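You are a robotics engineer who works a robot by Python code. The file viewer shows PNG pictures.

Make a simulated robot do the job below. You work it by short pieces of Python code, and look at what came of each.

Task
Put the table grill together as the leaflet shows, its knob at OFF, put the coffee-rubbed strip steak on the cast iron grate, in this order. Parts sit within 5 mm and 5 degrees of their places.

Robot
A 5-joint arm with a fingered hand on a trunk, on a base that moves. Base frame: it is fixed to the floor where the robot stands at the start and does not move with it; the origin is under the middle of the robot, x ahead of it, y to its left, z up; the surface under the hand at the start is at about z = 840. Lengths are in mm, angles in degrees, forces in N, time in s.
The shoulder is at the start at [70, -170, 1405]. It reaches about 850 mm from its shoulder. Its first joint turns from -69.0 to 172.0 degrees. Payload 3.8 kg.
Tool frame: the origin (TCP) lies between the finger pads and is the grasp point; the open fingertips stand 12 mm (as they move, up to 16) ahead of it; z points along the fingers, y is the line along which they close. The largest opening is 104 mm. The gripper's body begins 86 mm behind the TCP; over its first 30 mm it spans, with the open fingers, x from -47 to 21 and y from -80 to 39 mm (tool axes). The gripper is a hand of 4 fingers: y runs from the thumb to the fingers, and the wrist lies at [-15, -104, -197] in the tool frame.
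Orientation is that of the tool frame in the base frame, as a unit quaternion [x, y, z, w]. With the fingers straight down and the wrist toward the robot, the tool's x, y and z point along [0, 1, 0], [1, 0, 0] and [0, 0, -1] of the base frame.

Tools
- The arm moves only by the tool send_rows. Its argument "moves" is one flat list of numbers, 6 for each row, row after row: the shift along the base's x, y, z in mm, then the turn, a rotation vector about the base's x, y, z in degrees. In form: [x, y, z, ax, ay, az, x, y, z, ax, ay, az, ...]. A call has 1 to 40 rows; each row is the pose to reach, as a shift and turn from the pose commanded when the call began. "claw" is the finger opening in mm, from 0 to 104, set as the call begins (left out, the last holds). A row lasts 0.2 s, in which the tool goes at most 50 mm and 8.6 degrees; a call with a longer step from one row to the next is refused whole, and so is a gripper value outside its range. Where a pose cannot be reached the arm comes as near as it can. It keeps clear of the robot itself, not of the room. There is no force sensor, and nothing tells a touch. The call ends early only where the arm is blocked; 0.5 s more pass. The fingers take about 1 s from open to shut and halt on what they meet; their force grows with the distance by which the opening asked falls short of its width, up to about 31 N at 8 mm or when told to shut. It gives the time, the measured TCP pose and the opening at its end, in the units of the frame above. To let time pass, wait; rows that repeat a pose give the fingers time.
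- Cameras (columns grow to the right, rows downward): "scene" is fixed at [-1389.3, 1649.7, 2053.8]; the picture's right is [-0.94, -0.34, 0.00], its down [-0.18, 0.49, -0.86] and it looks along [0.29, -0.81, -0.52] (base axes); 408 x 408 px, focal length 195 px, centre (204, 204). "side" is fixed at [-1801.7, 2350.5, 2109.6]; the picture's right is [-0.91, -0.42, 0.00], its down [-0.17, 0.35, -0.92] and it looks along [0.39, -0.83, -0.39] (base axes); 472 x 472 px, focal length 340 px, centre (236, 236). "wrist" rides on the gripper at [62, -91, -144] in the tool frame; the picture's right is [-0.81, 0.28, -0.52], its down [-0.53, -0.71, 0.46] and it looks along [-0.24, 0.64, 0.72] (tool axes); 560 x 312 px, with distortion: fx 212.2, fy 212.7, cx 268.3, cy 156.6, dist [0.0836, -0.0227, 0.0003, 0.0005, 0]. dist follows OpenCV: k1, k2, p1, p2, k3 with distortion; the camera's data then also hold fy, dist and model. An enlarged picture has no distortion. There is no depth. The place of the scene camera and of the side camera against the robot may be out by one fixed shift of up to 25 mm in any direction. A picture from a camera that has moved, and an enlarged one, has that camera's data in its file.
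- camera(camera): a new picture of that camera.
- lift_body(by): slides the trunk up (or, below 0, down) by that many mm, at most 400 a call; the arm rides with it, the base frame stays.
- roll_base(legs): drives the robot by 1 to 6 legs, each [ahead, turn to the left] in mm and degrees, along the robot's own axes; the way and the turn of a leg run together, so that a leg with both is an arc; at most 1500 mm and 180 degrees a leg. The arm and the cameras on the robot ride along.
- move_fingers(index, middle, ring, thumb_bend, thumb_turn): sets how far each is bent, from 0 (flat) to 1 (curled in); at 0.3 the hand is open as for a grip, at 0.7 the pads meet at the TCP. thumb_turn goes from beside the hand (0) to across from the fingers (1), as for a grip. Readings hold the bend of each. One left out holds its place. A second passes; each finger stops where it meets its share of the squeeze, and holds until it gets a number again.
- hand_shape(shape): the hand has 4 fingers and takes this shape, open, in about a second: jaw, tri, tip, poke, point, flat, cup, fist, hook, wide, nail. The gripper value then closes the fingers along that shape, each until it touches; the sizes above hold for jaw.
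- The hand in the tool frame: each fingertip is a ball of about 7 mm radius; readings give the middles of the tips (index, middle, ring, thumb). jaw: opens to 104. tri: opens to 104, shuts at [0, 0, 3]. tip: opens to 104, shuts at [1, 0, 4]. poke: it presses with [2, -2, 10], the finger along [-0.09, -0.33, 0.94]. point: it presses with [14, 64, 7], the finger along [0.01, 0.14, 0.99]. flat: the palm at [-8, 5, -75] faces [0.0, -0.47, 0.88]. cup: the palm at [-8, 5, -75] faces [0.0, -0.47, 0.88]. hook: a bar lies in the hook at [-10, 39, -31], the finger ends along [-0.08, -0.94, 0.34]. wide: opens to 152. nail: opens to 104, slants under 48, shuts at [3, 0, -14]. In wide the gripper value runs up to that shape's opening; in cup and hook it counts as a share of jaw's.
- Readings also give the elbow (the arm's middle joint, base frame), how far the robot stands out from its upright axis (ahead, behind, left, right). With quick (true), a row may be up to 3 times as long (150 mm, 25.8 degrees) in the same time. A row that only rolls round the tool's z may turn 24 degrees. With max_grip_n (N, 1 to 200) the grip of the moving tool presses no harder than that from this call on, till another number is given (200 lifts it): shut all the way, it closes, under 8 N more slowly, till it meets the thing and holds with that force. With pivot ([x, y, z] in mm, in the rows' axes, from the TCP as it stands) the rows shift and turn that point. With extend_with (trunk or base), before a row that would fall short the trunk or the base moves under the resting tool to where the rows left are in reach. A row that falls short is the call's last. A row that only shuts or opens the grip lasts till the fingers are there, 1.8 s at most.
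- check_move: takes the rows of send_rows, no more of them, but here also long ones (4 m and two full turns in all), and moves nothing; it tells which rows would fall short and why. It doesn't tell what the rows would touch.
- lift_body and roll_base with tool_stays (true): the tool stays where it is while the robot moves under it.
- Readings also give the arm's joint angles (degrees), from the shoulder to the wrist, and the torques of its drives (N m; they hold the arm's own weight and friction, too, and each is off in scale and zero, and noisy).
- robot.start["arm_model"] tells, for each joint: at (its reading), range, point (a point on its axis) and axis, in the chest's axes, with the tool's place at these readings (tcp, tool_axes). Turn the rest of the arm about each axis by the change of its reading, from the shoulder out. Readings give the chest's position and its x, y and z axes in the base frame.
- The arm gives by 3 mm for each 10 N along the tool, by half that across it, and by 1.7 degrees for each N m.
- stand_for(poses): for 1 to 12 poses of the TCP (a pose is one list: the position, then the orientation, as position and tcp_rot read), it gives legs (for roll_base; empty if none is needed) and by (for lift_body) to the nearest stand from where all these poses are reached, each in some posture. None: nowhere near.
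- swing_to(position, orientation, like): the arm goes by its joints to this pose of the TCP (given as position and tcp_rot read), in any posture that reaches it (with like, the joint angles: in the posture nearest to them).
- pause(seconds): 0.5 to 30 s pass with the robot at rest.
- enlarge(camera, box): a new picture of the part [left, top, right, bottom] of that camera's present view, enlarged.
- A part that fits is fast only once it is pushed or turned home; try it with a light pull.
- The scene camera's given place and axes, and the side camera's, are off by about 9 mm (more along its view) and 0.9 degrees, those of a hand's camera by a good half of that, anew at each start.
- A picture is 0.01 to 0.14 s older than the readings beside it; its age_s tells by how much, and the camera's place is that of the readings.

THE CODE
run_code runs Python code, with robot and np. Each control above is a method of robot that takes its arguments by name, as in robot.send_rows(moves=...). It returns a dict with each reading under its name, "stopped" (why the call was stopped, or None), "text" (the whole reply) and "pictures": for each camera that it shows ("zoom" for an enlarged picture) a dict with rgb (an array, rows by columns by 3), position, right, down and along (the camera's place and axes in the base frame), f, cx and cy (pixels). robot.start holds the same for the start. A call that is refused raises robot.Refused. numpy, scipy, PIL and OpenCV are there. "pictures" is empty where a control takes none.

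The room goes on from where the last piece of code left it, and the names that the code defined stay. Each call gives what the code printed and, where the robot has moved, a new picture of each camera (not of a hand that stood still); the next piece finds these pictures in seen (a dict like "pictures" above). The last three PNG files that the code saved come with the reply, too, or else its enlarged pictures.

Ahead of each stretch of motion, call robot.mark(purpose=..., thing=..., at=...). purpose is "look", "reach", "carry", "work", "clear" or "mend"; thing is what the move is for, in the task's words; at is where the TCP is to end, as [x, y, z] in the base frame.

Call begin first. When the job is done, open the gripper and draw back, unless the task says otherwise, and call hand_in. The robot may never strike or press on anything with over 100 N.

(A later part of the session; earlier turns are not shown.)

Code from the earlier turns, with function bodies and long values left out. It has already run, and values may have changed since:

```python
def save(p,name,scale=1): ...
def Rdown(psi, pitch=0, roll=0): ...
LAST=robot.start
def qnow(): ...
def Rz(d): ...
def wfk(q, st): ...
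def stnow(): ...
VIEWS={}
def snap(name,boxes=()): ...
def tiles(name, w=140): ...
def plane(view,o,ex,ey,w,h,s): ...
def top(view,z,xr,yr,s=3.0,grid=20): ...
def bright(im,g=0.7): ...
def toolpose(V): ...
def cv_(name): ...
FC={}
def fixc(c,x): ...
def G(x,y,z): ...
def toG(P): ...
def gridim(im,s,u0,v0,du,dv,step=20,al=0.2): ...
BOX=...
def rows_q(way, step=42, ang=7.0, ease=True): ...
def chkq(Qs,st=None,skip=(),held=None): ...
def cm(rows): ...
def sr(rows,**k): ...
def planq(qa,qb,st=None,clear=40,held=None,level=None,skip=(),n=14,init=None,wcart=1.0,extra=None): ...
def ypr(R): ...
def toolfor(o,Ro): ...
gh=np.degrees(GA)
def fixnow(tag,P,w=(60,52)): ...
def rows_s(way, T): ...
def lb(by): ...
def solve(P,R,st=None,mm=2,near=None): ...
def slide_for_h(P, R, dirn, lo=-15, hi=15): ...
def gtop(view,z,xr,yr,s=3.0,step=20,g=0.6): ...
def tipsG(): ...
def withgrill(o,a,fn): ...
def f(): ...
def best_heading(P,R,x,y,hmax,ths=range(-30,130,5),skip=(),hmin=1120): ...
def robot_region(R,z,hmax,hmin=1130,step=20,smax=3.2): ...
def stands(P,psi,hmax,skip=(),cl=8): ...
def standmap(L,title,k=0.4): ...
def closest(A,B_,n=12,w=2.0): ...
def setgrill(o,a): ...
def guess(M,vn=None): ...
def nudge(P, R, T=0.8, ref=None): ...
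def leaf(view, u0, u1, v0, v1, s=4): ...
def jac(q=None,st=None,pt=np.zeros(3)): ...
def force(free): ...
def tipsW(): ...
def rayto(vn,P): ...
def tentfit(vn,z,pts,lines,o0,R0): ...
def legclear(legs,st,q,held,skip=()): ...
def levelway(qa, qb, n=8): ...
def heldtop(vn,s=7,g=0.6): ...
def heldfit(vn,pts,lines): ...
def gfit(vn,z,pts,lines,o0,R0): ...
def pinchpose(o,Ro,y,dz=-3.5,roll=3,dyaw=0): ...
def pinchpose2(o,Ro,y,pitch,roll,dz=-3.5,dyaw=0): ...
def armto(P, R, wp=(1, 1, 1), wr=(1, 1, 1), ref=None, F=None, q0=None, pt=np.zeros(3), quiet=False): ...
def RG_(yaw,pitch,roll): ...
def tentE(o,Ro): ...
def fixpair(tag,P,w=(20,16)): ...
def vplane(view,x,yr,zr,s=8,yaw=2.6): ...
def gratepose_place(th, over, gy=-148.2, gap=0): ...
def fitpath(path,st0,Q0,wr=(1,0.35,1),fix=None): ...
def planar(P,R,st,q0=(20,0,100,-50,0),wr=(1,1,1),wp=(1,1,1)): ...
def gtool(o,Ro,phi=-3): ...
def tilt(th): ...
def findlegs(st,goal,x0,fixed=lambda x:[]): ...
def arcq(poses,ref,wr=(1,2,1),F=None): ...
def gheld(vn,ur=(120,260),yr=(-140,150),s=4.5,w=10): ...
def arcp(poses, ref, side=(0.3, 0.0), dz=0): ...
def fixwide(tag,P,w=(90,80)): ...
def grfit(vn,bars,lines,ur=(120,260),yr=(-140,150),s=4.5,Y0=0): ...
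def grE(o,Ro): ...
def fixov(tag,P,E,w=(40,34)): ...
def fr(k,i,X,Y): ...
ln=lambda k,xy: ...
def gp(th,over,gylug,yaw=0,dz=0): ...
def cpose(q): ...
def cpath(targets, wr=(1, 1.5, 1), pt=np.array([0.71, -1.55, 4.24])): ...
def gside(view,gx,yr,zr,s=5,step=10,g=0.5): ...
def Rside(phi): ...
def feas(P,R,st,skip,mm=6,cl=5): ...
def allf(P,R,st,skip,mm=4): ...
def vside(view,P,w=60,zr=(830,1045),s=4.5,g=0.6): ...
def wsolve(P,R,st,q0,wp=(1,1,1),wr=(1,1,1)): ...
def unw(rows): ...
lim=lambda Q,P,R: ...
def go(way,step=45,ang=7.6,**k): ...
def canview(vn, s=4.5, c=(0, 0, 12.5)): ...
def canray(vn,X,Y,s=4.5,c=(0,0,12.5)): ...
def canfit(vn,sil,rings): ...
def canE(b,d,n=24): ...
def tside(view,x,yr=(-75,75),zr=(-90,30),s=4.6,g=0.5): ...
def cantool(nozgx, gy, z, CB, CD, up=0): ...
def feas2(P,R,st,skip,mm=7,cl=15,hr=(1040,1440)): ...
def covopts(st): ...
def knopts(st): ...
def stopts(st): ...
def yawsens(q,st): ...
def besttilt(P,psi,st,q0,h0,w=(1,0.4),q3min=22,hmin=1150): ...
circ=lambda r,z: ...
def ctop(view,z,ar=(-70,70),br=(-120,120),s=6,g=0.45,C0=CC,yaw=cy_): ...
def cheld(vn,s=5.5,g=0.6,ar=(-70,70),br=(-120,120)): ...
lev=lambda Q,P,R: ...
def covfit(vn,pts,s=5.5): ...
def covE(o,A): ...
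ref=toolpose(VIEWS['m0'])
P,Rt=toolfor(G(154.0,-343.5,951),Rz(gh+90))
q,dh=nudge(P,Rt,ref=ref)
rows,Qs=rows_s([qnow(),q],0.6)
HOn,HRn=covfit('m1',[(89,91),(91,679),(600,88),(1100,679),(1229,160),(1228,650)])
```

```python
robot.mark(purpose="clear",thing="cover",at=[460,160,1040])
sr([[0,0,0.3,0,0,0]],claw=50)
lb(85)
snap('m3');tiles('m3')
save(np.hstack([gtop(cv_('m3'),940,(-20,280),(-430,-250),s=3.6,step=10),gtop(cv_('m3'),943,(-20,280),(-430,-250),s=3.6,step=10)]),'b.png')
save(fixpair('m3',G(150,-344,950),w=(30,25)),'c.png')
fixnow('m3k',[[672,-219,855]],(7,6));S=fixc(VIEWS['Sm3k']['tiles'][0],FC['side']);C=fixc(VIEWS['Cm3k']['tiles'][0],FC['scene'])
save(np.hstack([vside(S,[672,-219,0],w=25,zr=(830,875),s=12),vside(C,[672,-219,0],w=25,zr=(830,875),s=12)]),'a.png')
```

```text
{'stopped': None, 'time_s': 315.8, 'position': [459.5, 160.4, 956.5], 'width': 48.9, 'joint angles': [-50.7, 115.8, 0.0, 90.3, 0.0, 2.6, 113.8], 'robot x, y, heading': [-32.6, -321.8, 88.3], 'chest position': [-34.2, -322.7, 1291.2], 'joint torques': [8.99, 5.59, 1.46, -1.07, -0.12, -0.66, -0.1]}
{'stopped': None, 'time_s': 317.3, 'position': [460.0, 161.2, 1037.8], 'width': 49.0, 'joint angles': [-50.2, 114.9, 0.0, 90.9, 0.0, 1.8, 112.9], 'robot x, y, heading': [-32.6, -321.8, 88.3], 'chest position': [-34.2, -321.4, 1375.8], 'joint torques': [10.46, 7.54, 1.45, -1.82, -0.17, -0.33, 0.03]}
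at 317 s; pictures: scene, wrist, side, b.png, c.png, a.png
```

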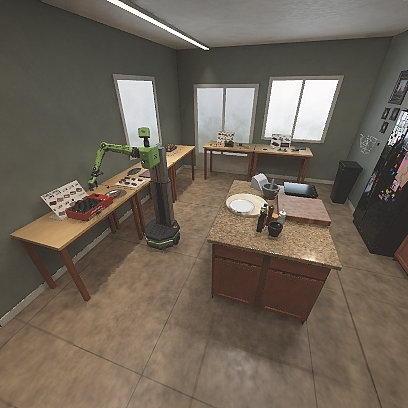

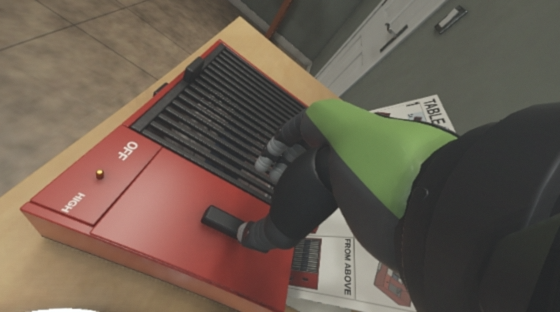

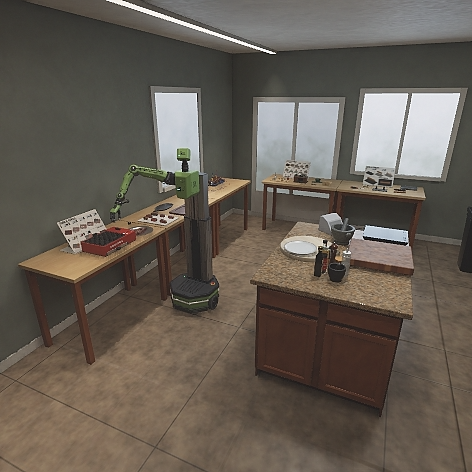

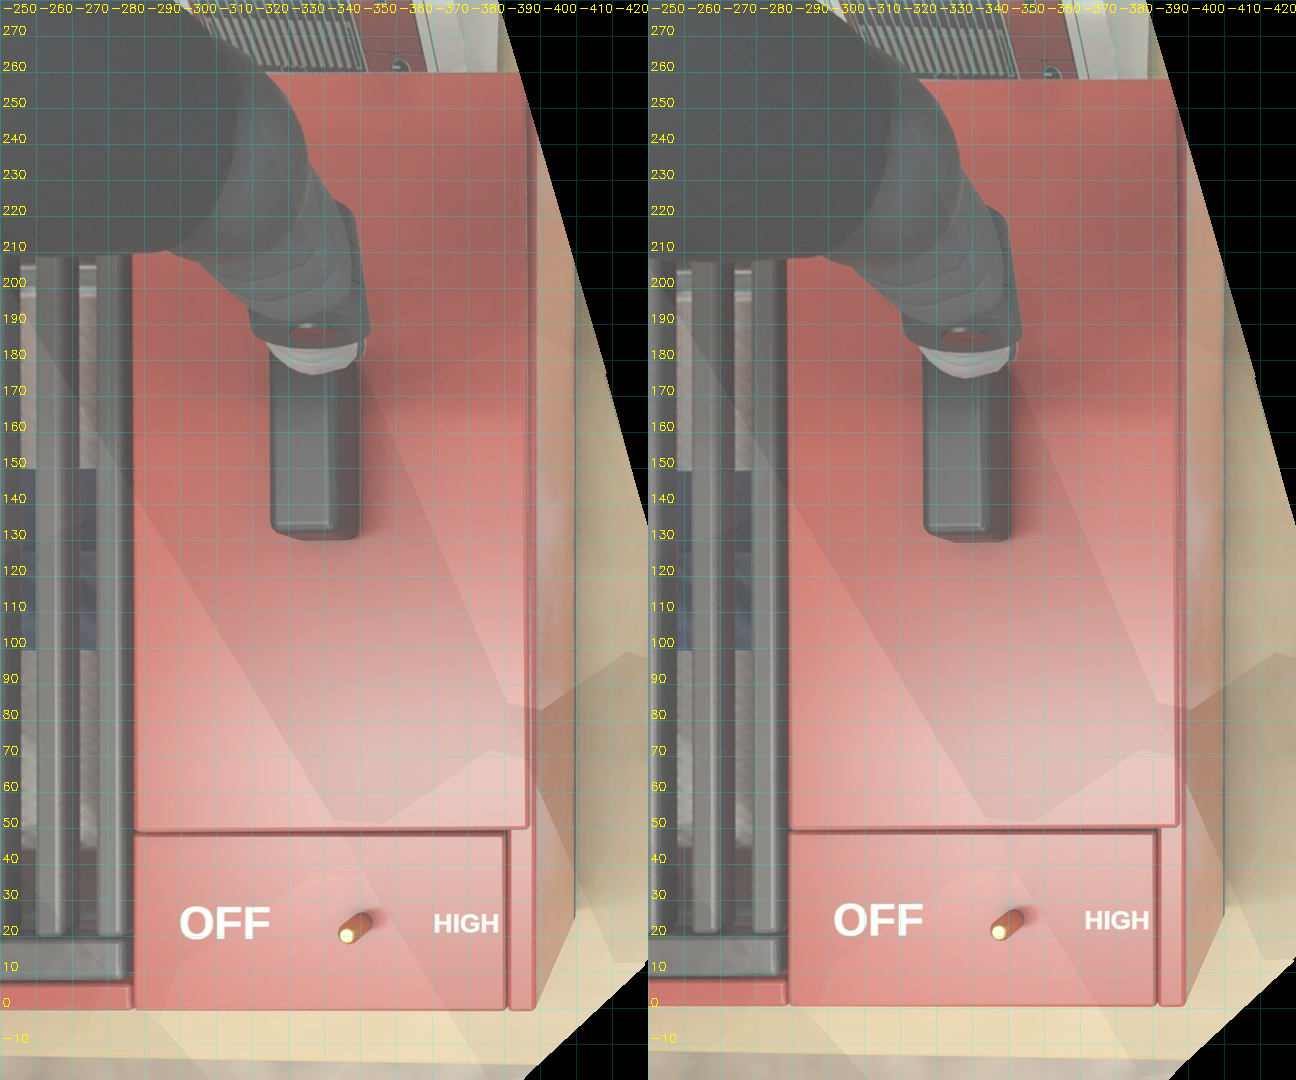

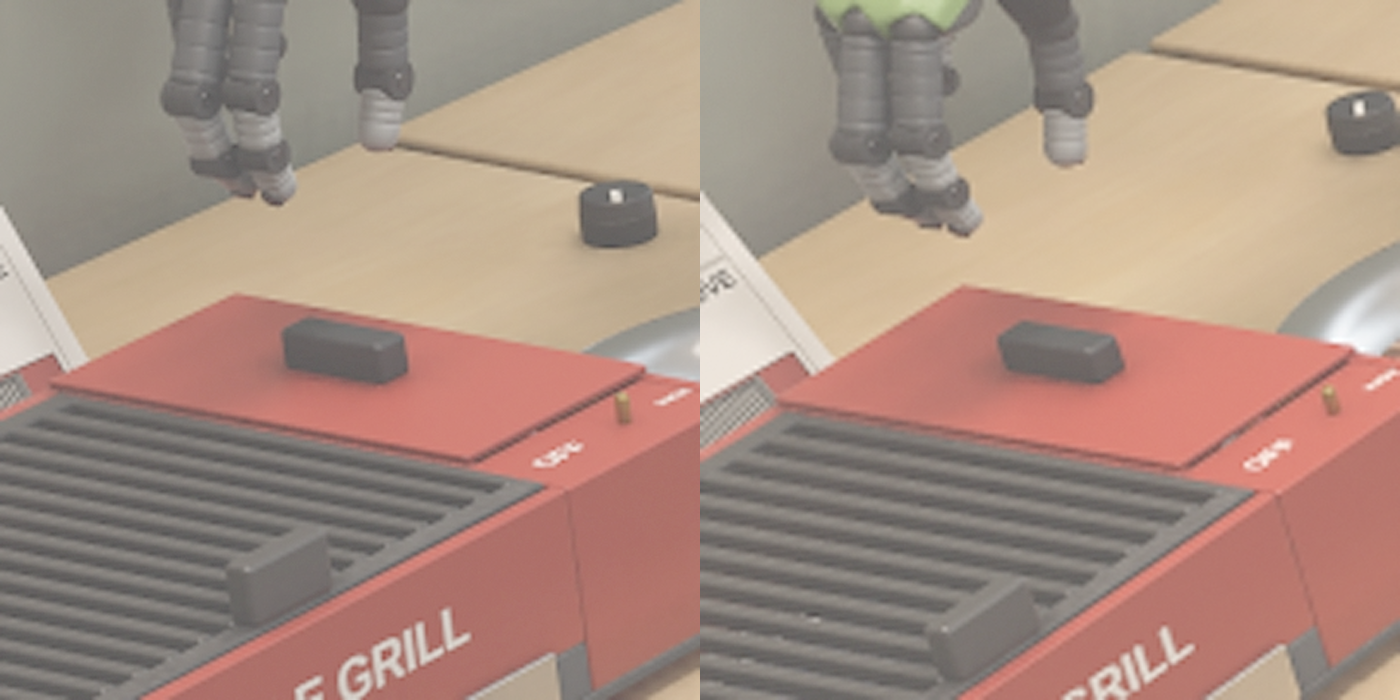

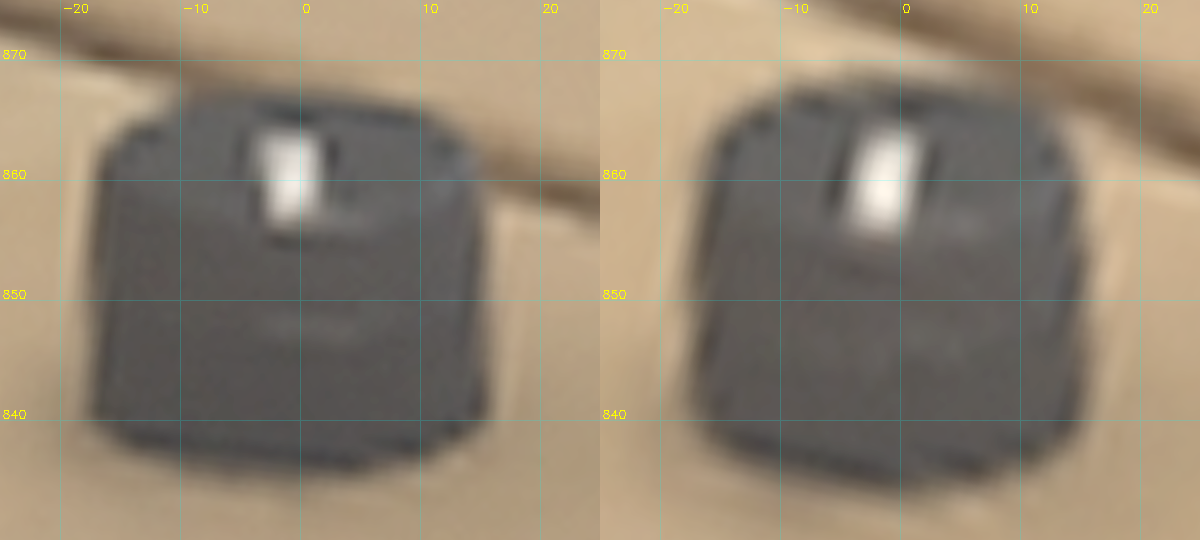

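```python
gb=BOX['gfront'][:2]
BOX['cov']=(*gb,np.array([50,-397,840.]),np.array([258,-290,944.]));BOX['covh']=(*gb,np.array([130,-352,840.]),np.array([179,-335,961.]))
BOX['gdeck']=(*gb,np.array([0,-399,840.]),np.array([50,-287,940.]));BOX['stem']=(*gb,np.array([20,-354,840.]),np.array([28,-346,953.]))
st=np.array(stnow());KN=np.array([672.5,-219.5,857.])
for ps in (34,38,42,46,50):
    print(ps,allf(KN,Rdown(ps+44,0,0),st,('knob',)),allf(G(24.3,-350,956),Rdown(ps,0,0),st,('stem','gdeck')))
qk,hk=solve(KN,Rdown(86,0,0),st,near=np.array([-52,70,35,57,75]))
W2=planq(qnow(),qk,st,clear=60,n=10,wcart=0.8)
print(np.c_[W2.round(0),np.array([wfk(q,st)[0] for q in W2]).round(0)]);rows2,Qs2=rows_q(W2,step=45,ang=7.6);chkq(Qs2,st);cm(unw(rows2))
```

```text
34 [([-51, 67, 41, 43, 75], 1342, 55, 170)] []
38 [([-52, 69, 39, 47, 73], 1332, 55, 172)] [([14, 28, 118, -108, 49], 1281, 51, 98)]
42 [([-53, 70, 38, 51, 71], 1321, 55, 174)] [([8, 27, 114, -96, 48], 1333, 51, 95)]
46 [([-53, 71, 37, 54, 69], 1309, 55, 176)] [([4, 26, 109, -86, 46], 1377, 51, 92)]
50 [([-54, 72, 35, 58, 67], 1297, 55, 178)] [([2, 25, 103, -76, 44], 1421, 51, 88)]
[[ -50.  115.   91.    2.  113.  459.  160. 1040.]
 [ -50.  110.   85.    9.  109.  490.  144. 1034.]
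 [ -50.  106.   79.   16.  106.  519.  125. 1030.]
 [ -49.  102.   74.   23.  102.  547.  102. 1023.]
 [ -49.   98.   68.   29.   99.  573.   75. 1016.]
 [ -50.   94.   64.   34.   95.  593.   38. 1001.]
 [ -51.   90.   59.   38.   92.  611.   -1.  985.]
 [ -52.   87.   55.   42.   88.  628.  -42.  971.]
 [ -53.   83.   51.   45.   84.  644.  -84.  958.]
 [ -53.   79.   46.   48.   80.  658. -126.  946.]
 [ -53.   75.   42.   49.   76.  670. -170.  933.]
 [ -53.   70.   38.   51.   71.  673. -219.  912.]]
n 12 arm (81.1, 'leaflet') tips/held (37.7, 'knob') self 174 margin 12.7 end [ 672.6 -219.4  912.4]
every row is in reach
fingertips at the last pose, as now bent (base frame): [[665.0, -186.0, 907.0], [683.0, -187.0, 907.0], [697.0, -227.0, 967.0], [670.0, -252.0, 908.0]]
at 317 s; pictures: scene, wrist, side
```

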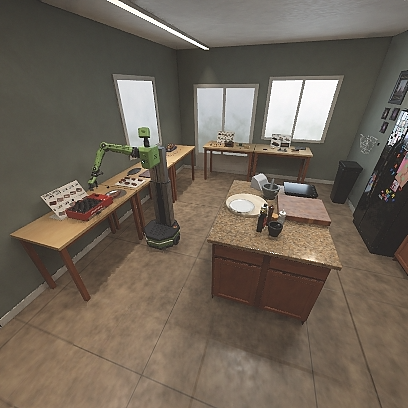

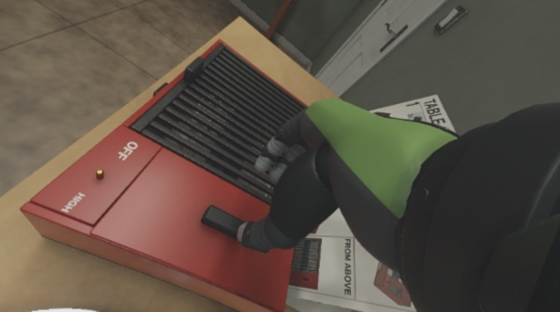

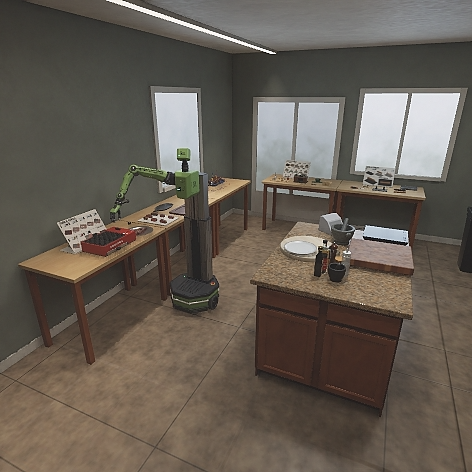

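```python
qk,hk=solve(KN,Rdown(88,0,0),st,near=qk)
W2=planq(qnow(),qk,st,clear=60,n=10,wcart=0.8,init=W2)
robot.mark(purpose="reach",thing="knob",at=[672,-219,857])
Qs=go(W2,claw=50)
snap('m4');tiles('m4');v=cv_('m4');print(v['position'],toolpose(VIEWS['m4'])[0])
save(np.hstack([bright(top(v,z,(645,700),(-247,-192),s=13,grid=5),0.5) for z in (841.5,862)]),'a.png')
save(vside(v,KN,w=25,zr=(815,890),s=11,g=0.45),'b.png')
```

```text
{'stopped': None, 'time_s': 320.8, 'position': [672.9, -219.3, 916.7], 'width': 48.8, 'joint angles': [-53.0, 70.2, 0.0, 38.3, 0.0, 51.2, 70.2], 'robot x, y, heading': [-32.6, -321.8, 88.3], 'chest position': [-34.2, -322.3, 1377.3], 'joint torques': [-1.7, 8.72, 1.49, -2.89, -0.15, 0.03, -0.05]}
[ 609.29 -309.2  1069.08] [ 672.54 -218.59  916.73]
at 321 s; pictures: scene, wrist, side, a.png, b.png
```

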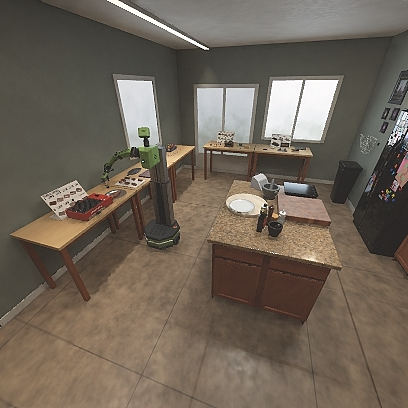

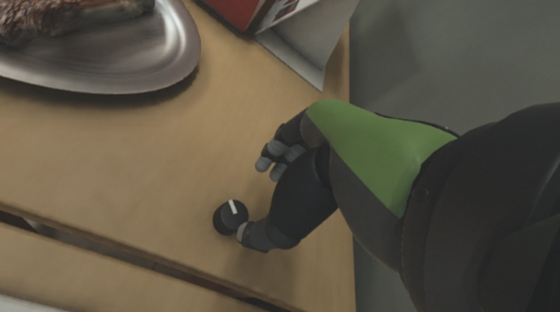

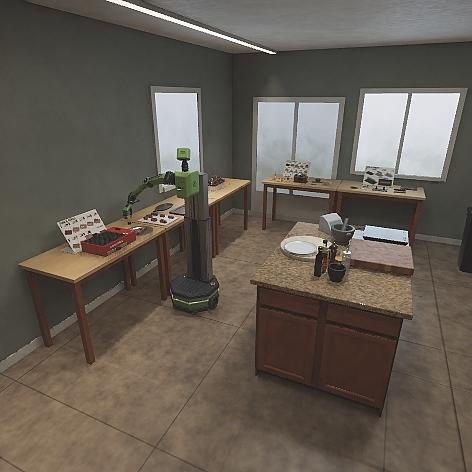

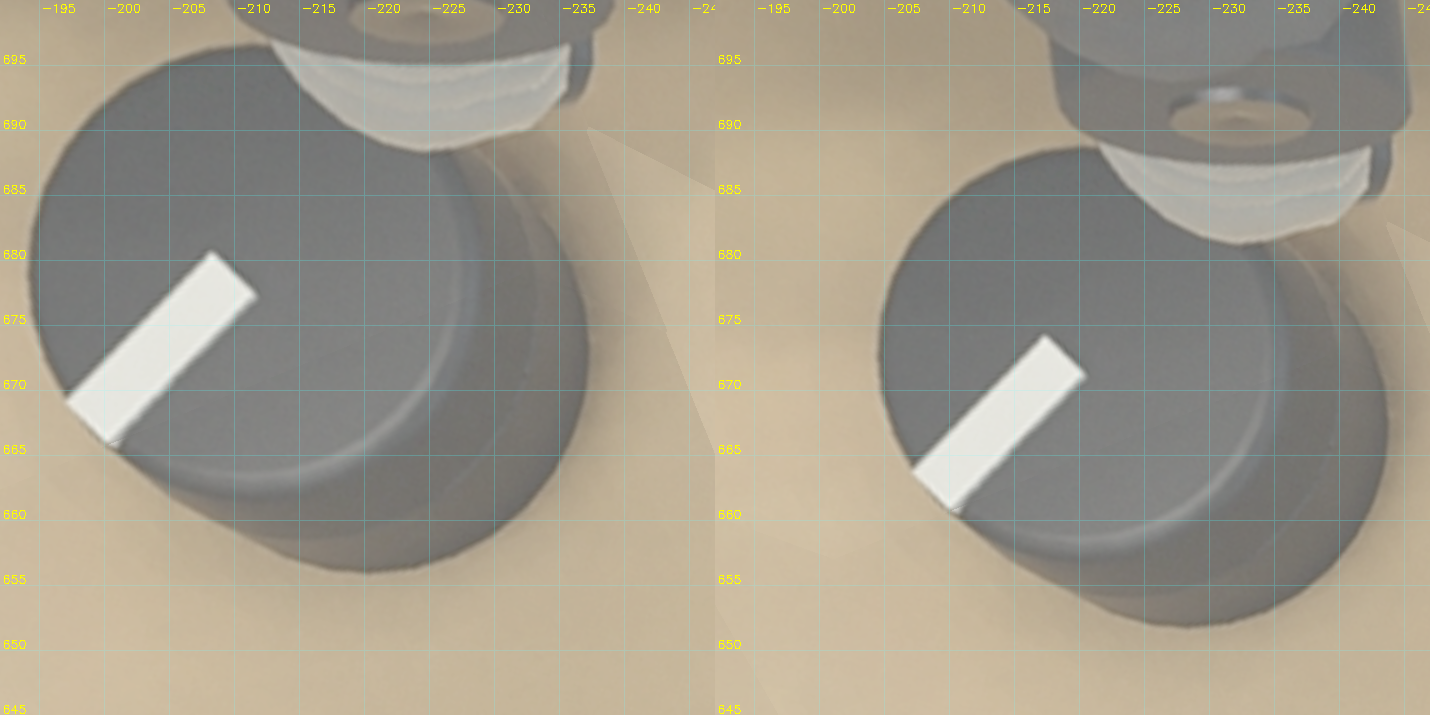

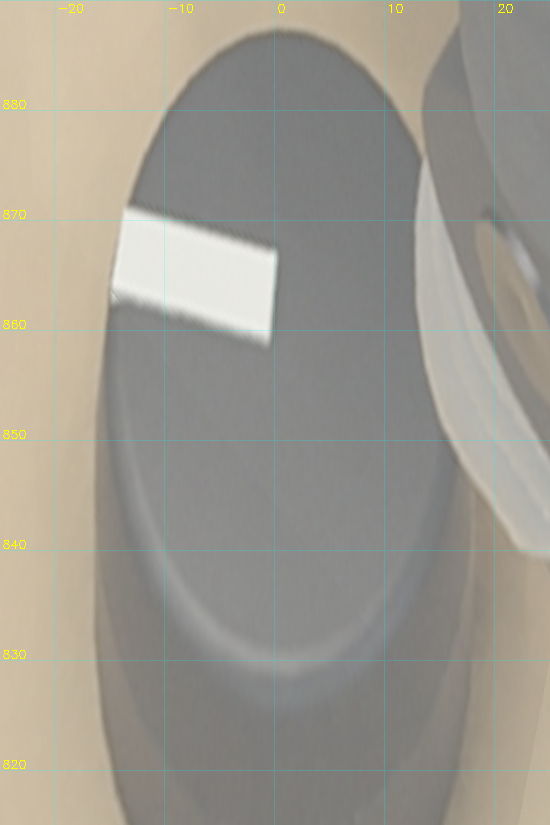

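```python
KN=np.array([673.0,-220.3,841.5]);ref=toolpose(VIEWS['m4'])
Rt=Rdown(88,0,0);P=KN-Rt[:,1]*0.9+[0,0,15.3]
q,dh=nudge(P,Rt,ref=ref);print(dh)
rows,Qs=rows_s([qnow(),q],0.4);print(rows.round(1))
robot.mark(purpose="reach",thing="knob",at=P.round(0).tolist())
sr(rows);lb(dh);print(LAST['fingertips'])
snap('m5');tiles('m5');v=cv_('m5');print(v['position'],toolpose(VIEWS['m5'])[0])
save(np.hstack([bright(top(v,z,(645,700),(-247,-192),s=13,grid=5),0.5) for z in (841.5,862)]),'a.png')
```

```text
q [-53.   70.2  37.3  52.7  70.3] tool z will change by 3.0
-62.947808351725826
[[ 0.3 -1.2  1.6  0.1  0.2  0.1]
 [ 0.5 -2.5  3.3  0.2  0.4  0.2]]
{'stopped': None, 'time_s': 321.6, 'position': [674.1, -221.7, 918.4], 'width': 48.8, 'joint angles': [-53.0, 70.3, 0.0, 36.9, 0.0, 53.4, 70.4], 'robot x, y, heading': [-32.6, -321.8, 88.3], 'chest position': [-33.5, -321.3, 1375.8], 'joint torques': [-2.56, 9.53, 1.47, -2.72, -0.15, 0.16, -0.06]}
{'stopped': None, 'time_s': 322.9, 'position': [674.7, -220.5, 857.3], 'width': 48.8, 'joint angles': [-53.1, 70.5, 0.0, 36.7, 0.0, 53.6, 70.5], 'robot x, y, heading': [-32.6, -321.8, 88.3], 'chest position': [-32.9, -322.5, 1311.4], 'joint torques': [-2.6, 8.85, 1.53, -2.33, -0.16, -0.03, -0.06]}
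[[8.7, 32.2, 3.9], [-9.3, 32.2, 3.8], [-24.9, -6.5, -55.4], [0.1, -33.5, 3.2]]
[ 613.76 -312.42 1009.51] [ 674.29 -220.66  856.74]
at 323 s; pictures: scene, wrist, side, a.png
```

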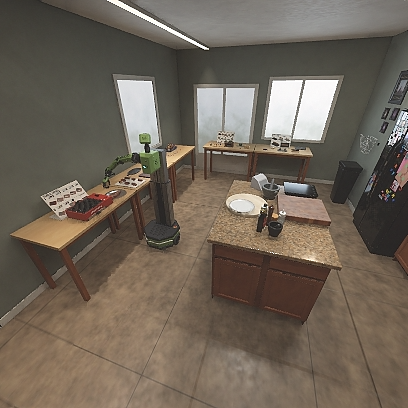

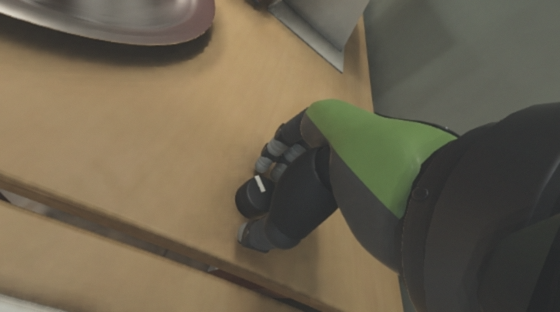

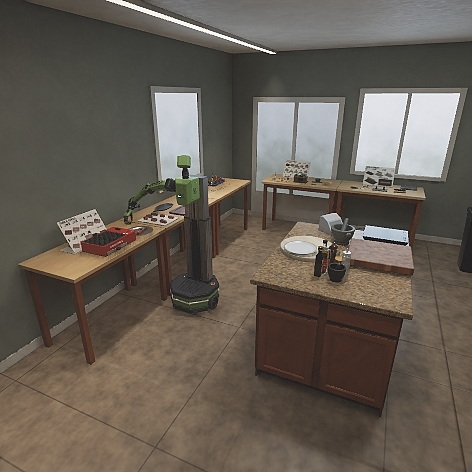

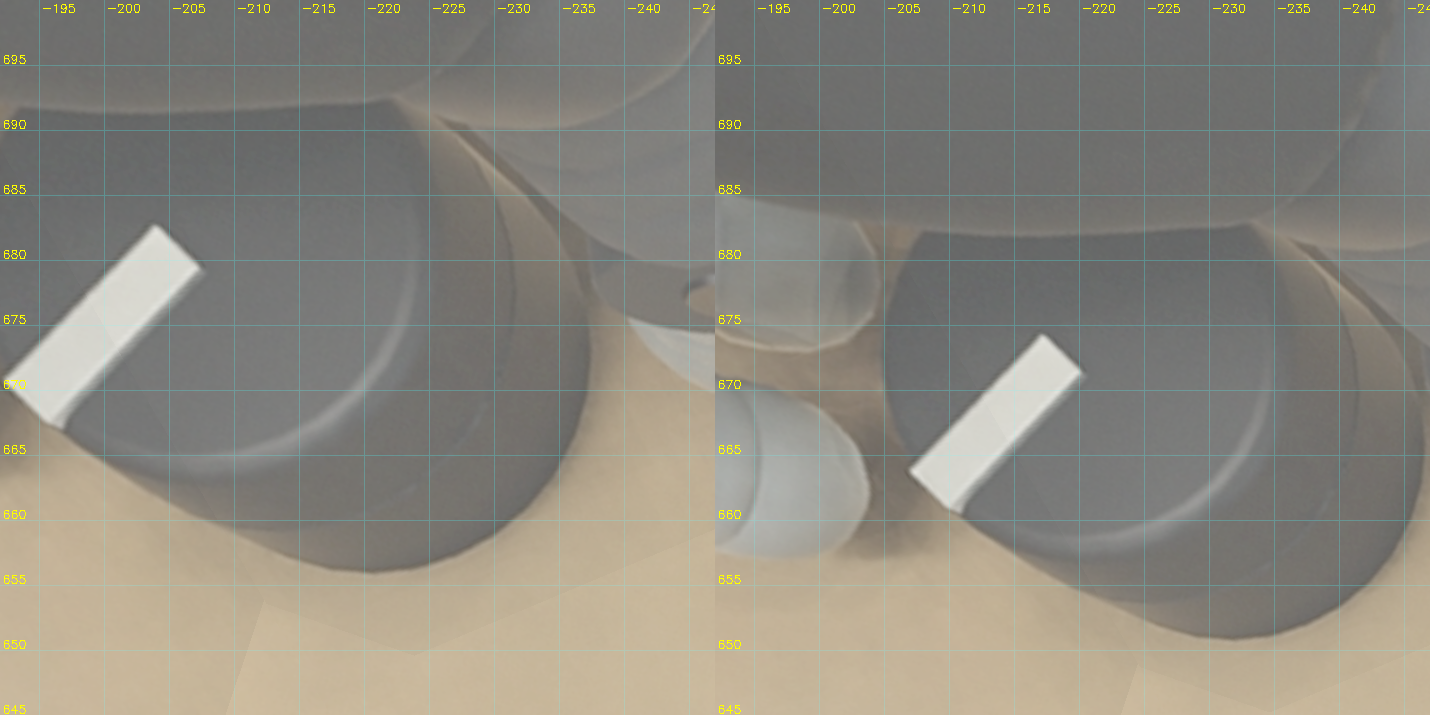

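```python
ref=toolpose(VIEWS['m5']);P=np.array([673.0,-221.3,856.6])
q=armto(P,Rdown(88,0,0),(2,2,2),(1,1,0.3),ref=ref)
rows,Qs=rows_s([qnow(),q],0.2);print(rows.round(1))
robot.mark(purpose="reach",thing="knob",at=P.round(0).tolist())
sr(rows,claw=42)
sr([0]*6,claw=0,max_grip_n=18);print(LAST['fingertips'])
snap('m6');tiles('m6');v=cv_('m6');print(v['position'],toolpose(VIEWS['m6'])[0])
save(np.hstack([bright(top(v,z,(645,700),(-247,-192),s=13,grid=5),0.5) for z in (841.5,862)]),'a.png')
```

```text
q [-53.2  70.5  36.8  53.9  69.9] err [ 0.   0.  -0.   0.   0.2  1.1]
[[-1.3 -0.6 -0.2  0.  -0.1  0.7]]
{'stopped': None, 'time_s': 323.8, 'position': [672.2, -221.8, 856.6], 'width': 42.8, 'joint angles': [-53.2, 70.4, 0.0, 36.8, 0.0, 53.9, 70.0], 'robot x, y, heading': [-32.6, -321.8, 88.3], 'chest position': [-32.6, -322.4, 1311.4], 'joint torques': [-2.41, 8.89, 1.5, -2.48, -0.14, 0.07, 0.05]}
{'stopped': None, 'time_s': 325.4, 'position': [672.2, -221.9, 856.6], 'width': 26.1, 'joint angles': [-53.2, 70.4, 0.0, 36.9, 0.0, 53.9, 70.0], 'robot x, y, heading': [-32.6, -321.8, 88.3], 'chest position': [-32.7, -322.5, 1311.4], 'joint torques': [-2.15, 9.01, 1.48, -2.65, -0.14, 0.08, -0.03]}
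[[8.8, 19.6, 4.2], [-8.8, 19.0, 3.8], [-24.6, -6.4, -61.1], [0.3, -21.2, 2.4]]
[ 612.65 -314.08 1008.97] [ 672.42 -221.68  856.28]
at 325 s; pictures: scene, wrist, side, a.png
```

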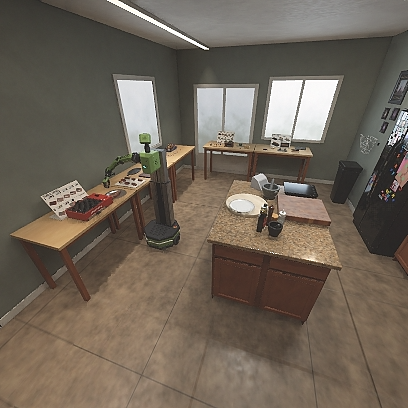

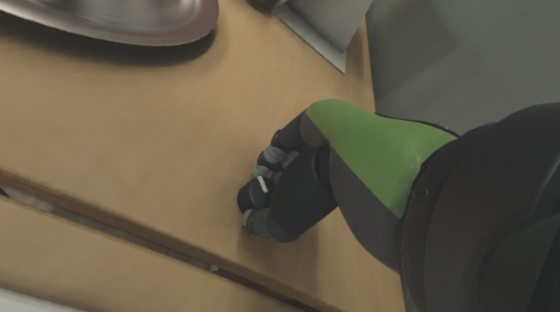

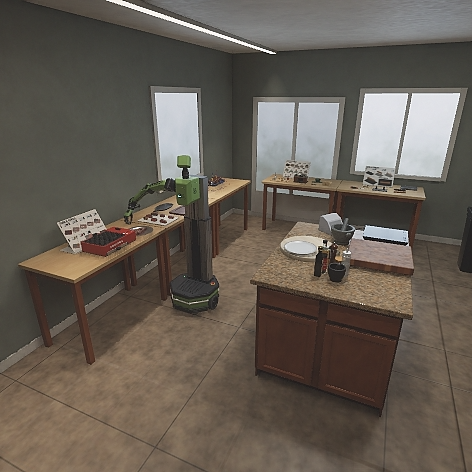

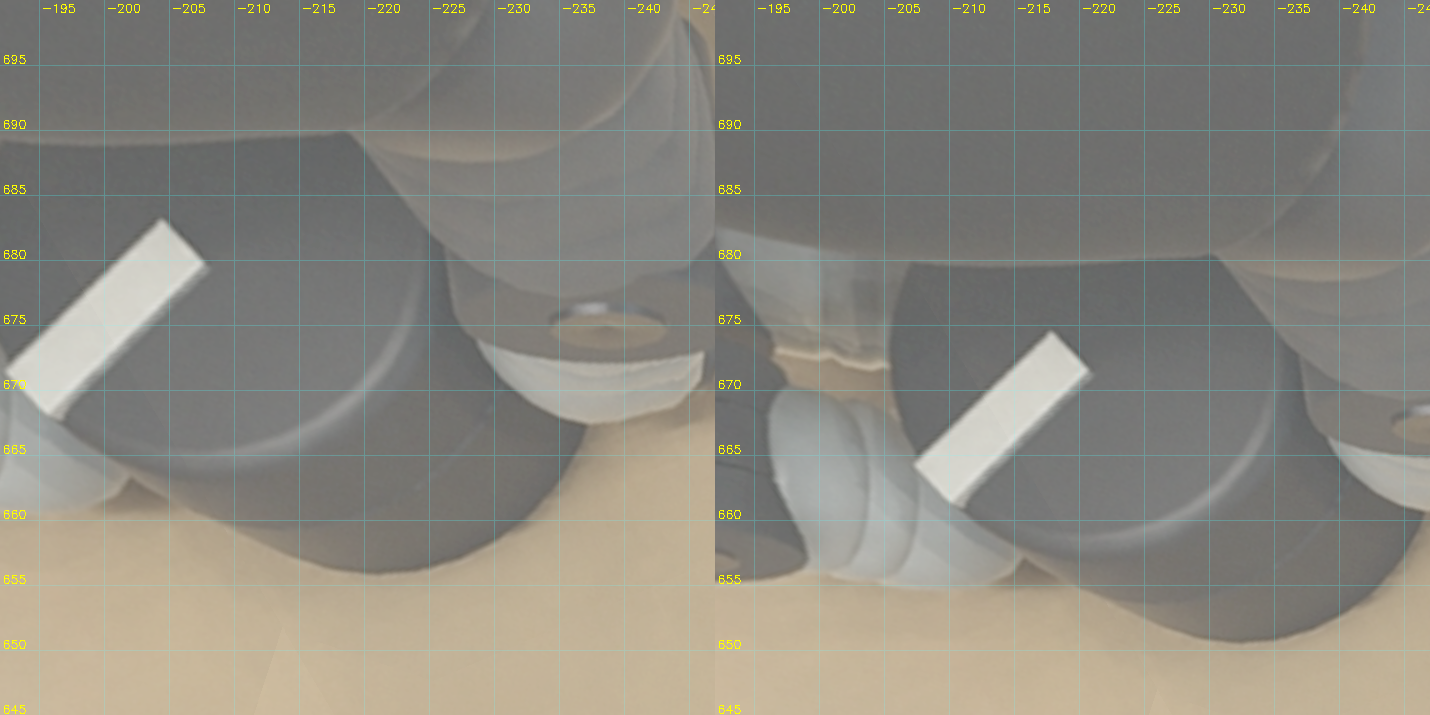

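```python
p,R=toolpose(VIEWS['m6']);HO=R.T@(np.array([673.0,-221.0,841.5])-p);HR=R.T@Rz(134.2);print(HO)
BOX.pop('knob',None)
def kview(vn,h,s=14,g=0.5,w=24):
    p,R=toolpose(VIEWS[vn]);o=p+R@HO;A=R@HR
    return gridim(bright(plane(cv_(vn),o+A@[w,w,h],-A[:,1],-A[:,0],2*w,2*w,s),g),s,w,w,-1,-1,4)
st=np.array(stnow());STEM=G(24.3,-350,940)
Pp,Rp=toolfor(STEM+[0,0,45],Rz(gh+90));qp,hp=solve(Pp,Rp,st,near=np.array([6,26,112,-91,47]));print(qp,hp)
Pp,Rp=toolfor(STEM+[0,0,1],Rz(gh+90));qp,hp=solve(Pp,Rp,st,near=np.array([6,26,112,-91,47]));print(qp,hp)
robot.mark(purpose="carry",thing="knob",at=Pp.round(0).tolist())
lb(hp+44-st[3]);print(LAST['fingertips'])
snap('m7');tiles('m7')
save(np.vstack([np.hstack([kview(n,0),kview(n,20.5)]) for n in ('m6','m7')]),'a.png')
st=np.array(stnow());KNP=np.array([HO+[a,b,0] for a in (-15,15) for b in (-15,15)])
W2=planq(qnow(),qp,st,clear=70,n=12,wcart=0.7,held=KNP,extra=lim)
print(np.c_[W2.round(0),np.array([np.r_[wfk(q,st)[0],np.degrees(np.arccos(-wfk(q,st)[1][2,2]))] for q in W2]).round(0)]);rows2,Qs2=rows_q(W2,step=45,ang=7.6);chkq(Qs2,st,held=KNP);cm(unw(rows2))
```

```text
[-0.64  0.68 14.78]
[  3.96  25.51 108.34 -84.82  45.94] 1426.2604957462217
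[  3.96  25.51 108.34 -84.82  45.94] 1382.2604957462217
{'stopped': None, 'time_s': 327.3, 'position': [672.1, -221.4, 971.8], 'width': 26.0, 'joint angles': [-53.3, 70.5, 0.0, 36.6, 0.0, 54.3, 70.2], 'robot x, y, heading': [-32.6, -321.8, 88.3], 'chest position': [-34.4, -321.5, 1423.9], 'joint torques': [-2.16, 9.75, 1.61, -2.89, -0.14, 0.19, 0.04]}
[[8.6, 19.8, 4.6], [-8.8, 19.0, 3.8], [-25.1, -5.4, -64.4], [0.3, -21.2, 2.4]]
[[ -53.   70.   37.   54.   70.  672. -223.  970.    0.]
 [ -51.   71.   41.   48.   69.  672. -186.  964.    3.]
 [ -48.   72.   45.   42.   67.  671. -149.  960.    6.]
 [ -46.   72.   50.   35.   66.  668. -112.  958.    9.]
 [ -44.   73.   56.   26.   65.  664.  -75.  958.   13.]
 [ -41.   73.   62.   16.   64.  656.  -39.  962.   16.]
 [ -39.   74.   69.    4.   63.  646.   -5.  969.   20.]
 [ -36.   74.   77.   -9.   62.  633.   26.  982.   24.]
 [ -32.   72.   85.  -23.   61.  616.   54. 1000.   28.]
 [ -26.   70.   93.  -37.   59.  591.   84. 1028.   30.]
 [ -18.   62.  101.  -50.   56.  541.  106. 1039.   28.]
 [ -11.   52.  107.  -63.   53.  484.  123. 1039.   22.]
 [  -3.   39.  109.  -74.   49.  413.  137. 1020.   13.]
 [   4.   26.  108.  -85.   46.  328.  150.  998.    0.]]
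n 16 arm (86.6, 'stem') tips/held (33.2, 'stem') self 91 margin 14.4 end [327.8 150.5 997.6]
every row is in reach
fingertips at the last pose, as now bent (base frame): [[333.0, 171.0, 996.0], [347.0, 160.0, 996.0], [342.0, 130.0, 1065.0], [313.0, 136.0, 997.0]]
at 327 s; pictures: scene, wrist, side, a.png
```

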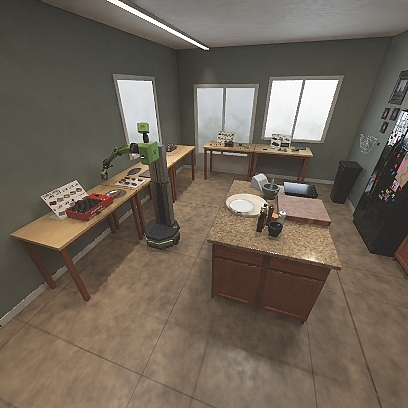

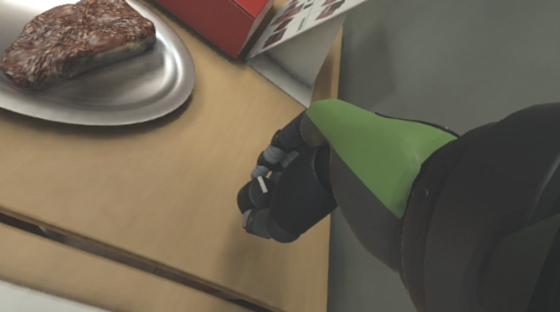

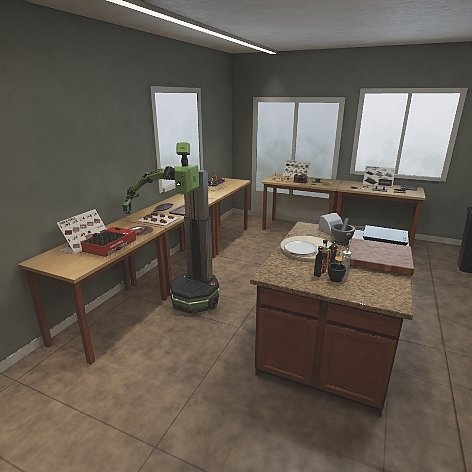

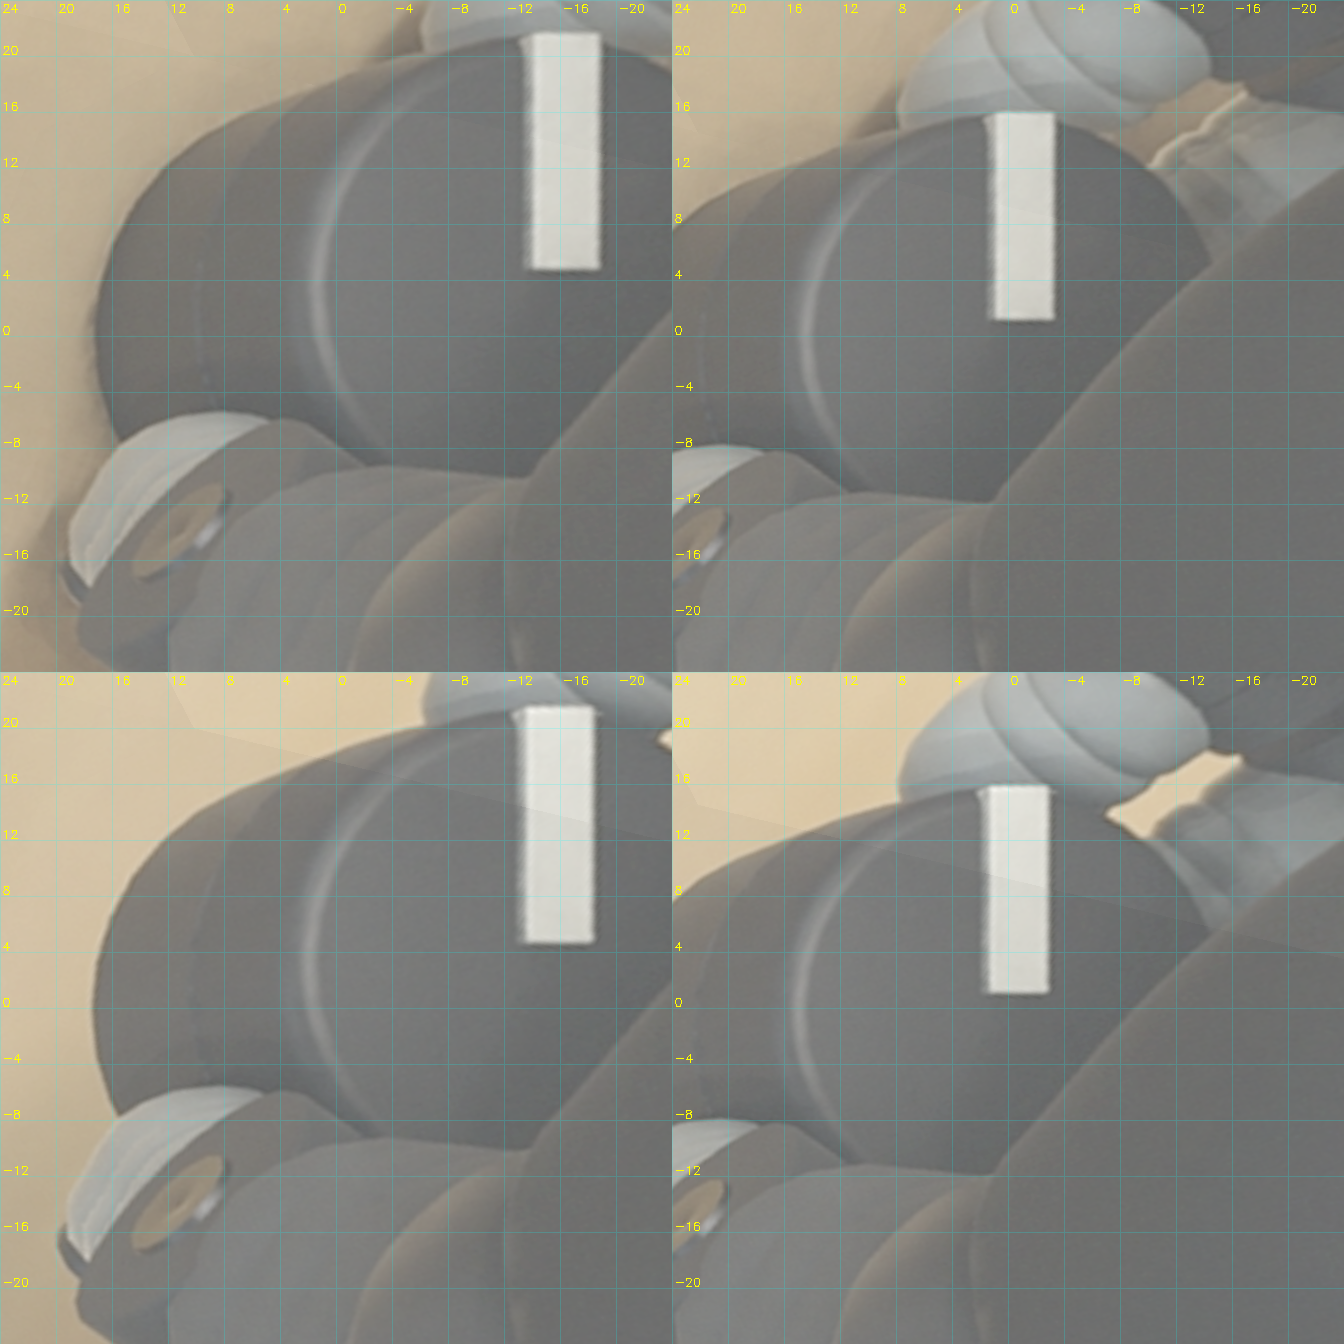

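```python
W2=planq(qnow(),qp,st,clear=55,n=12,wcart=1.6,held=KNP,extra=lim)
print(np.c_[W2.round(0),np.array([np.r_[wfk(q,st)[0],np.degrees(np.arccos(-wfk(q,st)[1][2,2]))] for q in W2]).round(0)]);rows2,Qs2=rows_q(W2,step=45,ang=7.6);chkq(Qs2,st,held=KNP)
if cm(unw(rows2)):
    robot.mark(purpose="carry",thing="knob",at=Pp.round(0).tolist())
    Qs=go(W2);print(LAST['fingertips'])
    snap('m8');tiles('m8')
    save(np.vstack([np.hstack([kview(n,0),kview(n,20.5)]) for n in ('m6','m8')]),'a.png')
    save(gtop(cv_('m8'),940,(-10,70),(-410,-280),s=10,step=5),'b.png')
    p,R=toolpose(VIEWS['m8']);print(toG(p+R@HO),ypr(Rz(-gh-90)@R@HR),toG(cv_('m8')['position']))
```

```text
[[ -53.   70.   37.   54.   70.  672. -223.  970.    0.]
 [ -55.   73.   47.   45.   72.  654. -184.  957.    2.]
 [ -56.   76.   56.   34.   74.  634. -146.  946.    4.]
 [ -56.   79.   66.   22.   75.  613. -109.  938.    6.]
 [ -55.   80.   75.    9.   76.  590.  -74.  934.    8.]
 [ -53.   80.   84.   -5.   75.  565.  -43.  937.   12.]
 [ -49.   78.   93.  -19.   74.  538.  -17.  946.   15.]
 [ -44.   75.  101.  -32.   71.  509.    5.  960.   17.]
 [ -39.   69.  109.  -44.   68.  481.   24.  978.   19.]
 [ -32.   63.  115.  -56.   64.  452.   43.  997.   19.]
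 [ -23.   54.  118.  -65.   60.  423.   66. 1012.   17.]
 [ -14.   44.  118.  -72.   55.  394.   92. 1018.   13.]
 [  -5.   35.  115.  -79.   50.  364.  119. 1010.    8.]
 [   4.   26.  108.  -85.   46.  328.  150.  998.    0.]]
n 15 arm (86.1, 'cov') tips/held (33.2, 'stem') self 91 margin 9.5 end [327.8 150.5 997.6]
every row is in reach
fingertips at the last pose, as now bent (base frame): [[333.0, 171.0, 996.0], [347.0, 160.0, 996.0], [342.0, 130.0, 1065.0], [313.0, 136.0, 997.0]]
{'stopped': None, 'time_s': 331.6, 'position': [326.9, 150.1, 1001.7], 'width': 25.1, 'joint angles': [4.0, 25.3, 0.0, 108.4, 0.0, -84.8, 45.6], 'robot x, y, heading': [-32.6, -321.8, 88.3], 'chest position': [-34.0, -320.6, 1426.4], 'joint torques': [8.02, 3.99, 1.62, 5.12, -0.13, 0.31, 0.0]}
[[8.6, 19.8, 4.6], [-10.1, 19.3, 2.8], [-25.1, -5.4, -64.4], [1.4, -21.0, 2.5]]
[  22.17 -348.06  986.88] [ 0.26  0.02 -0.03] [ -85.97 -373.14 1154.29]
at 332 s; pictures: scene, wrist, side, a.png, b.png
```

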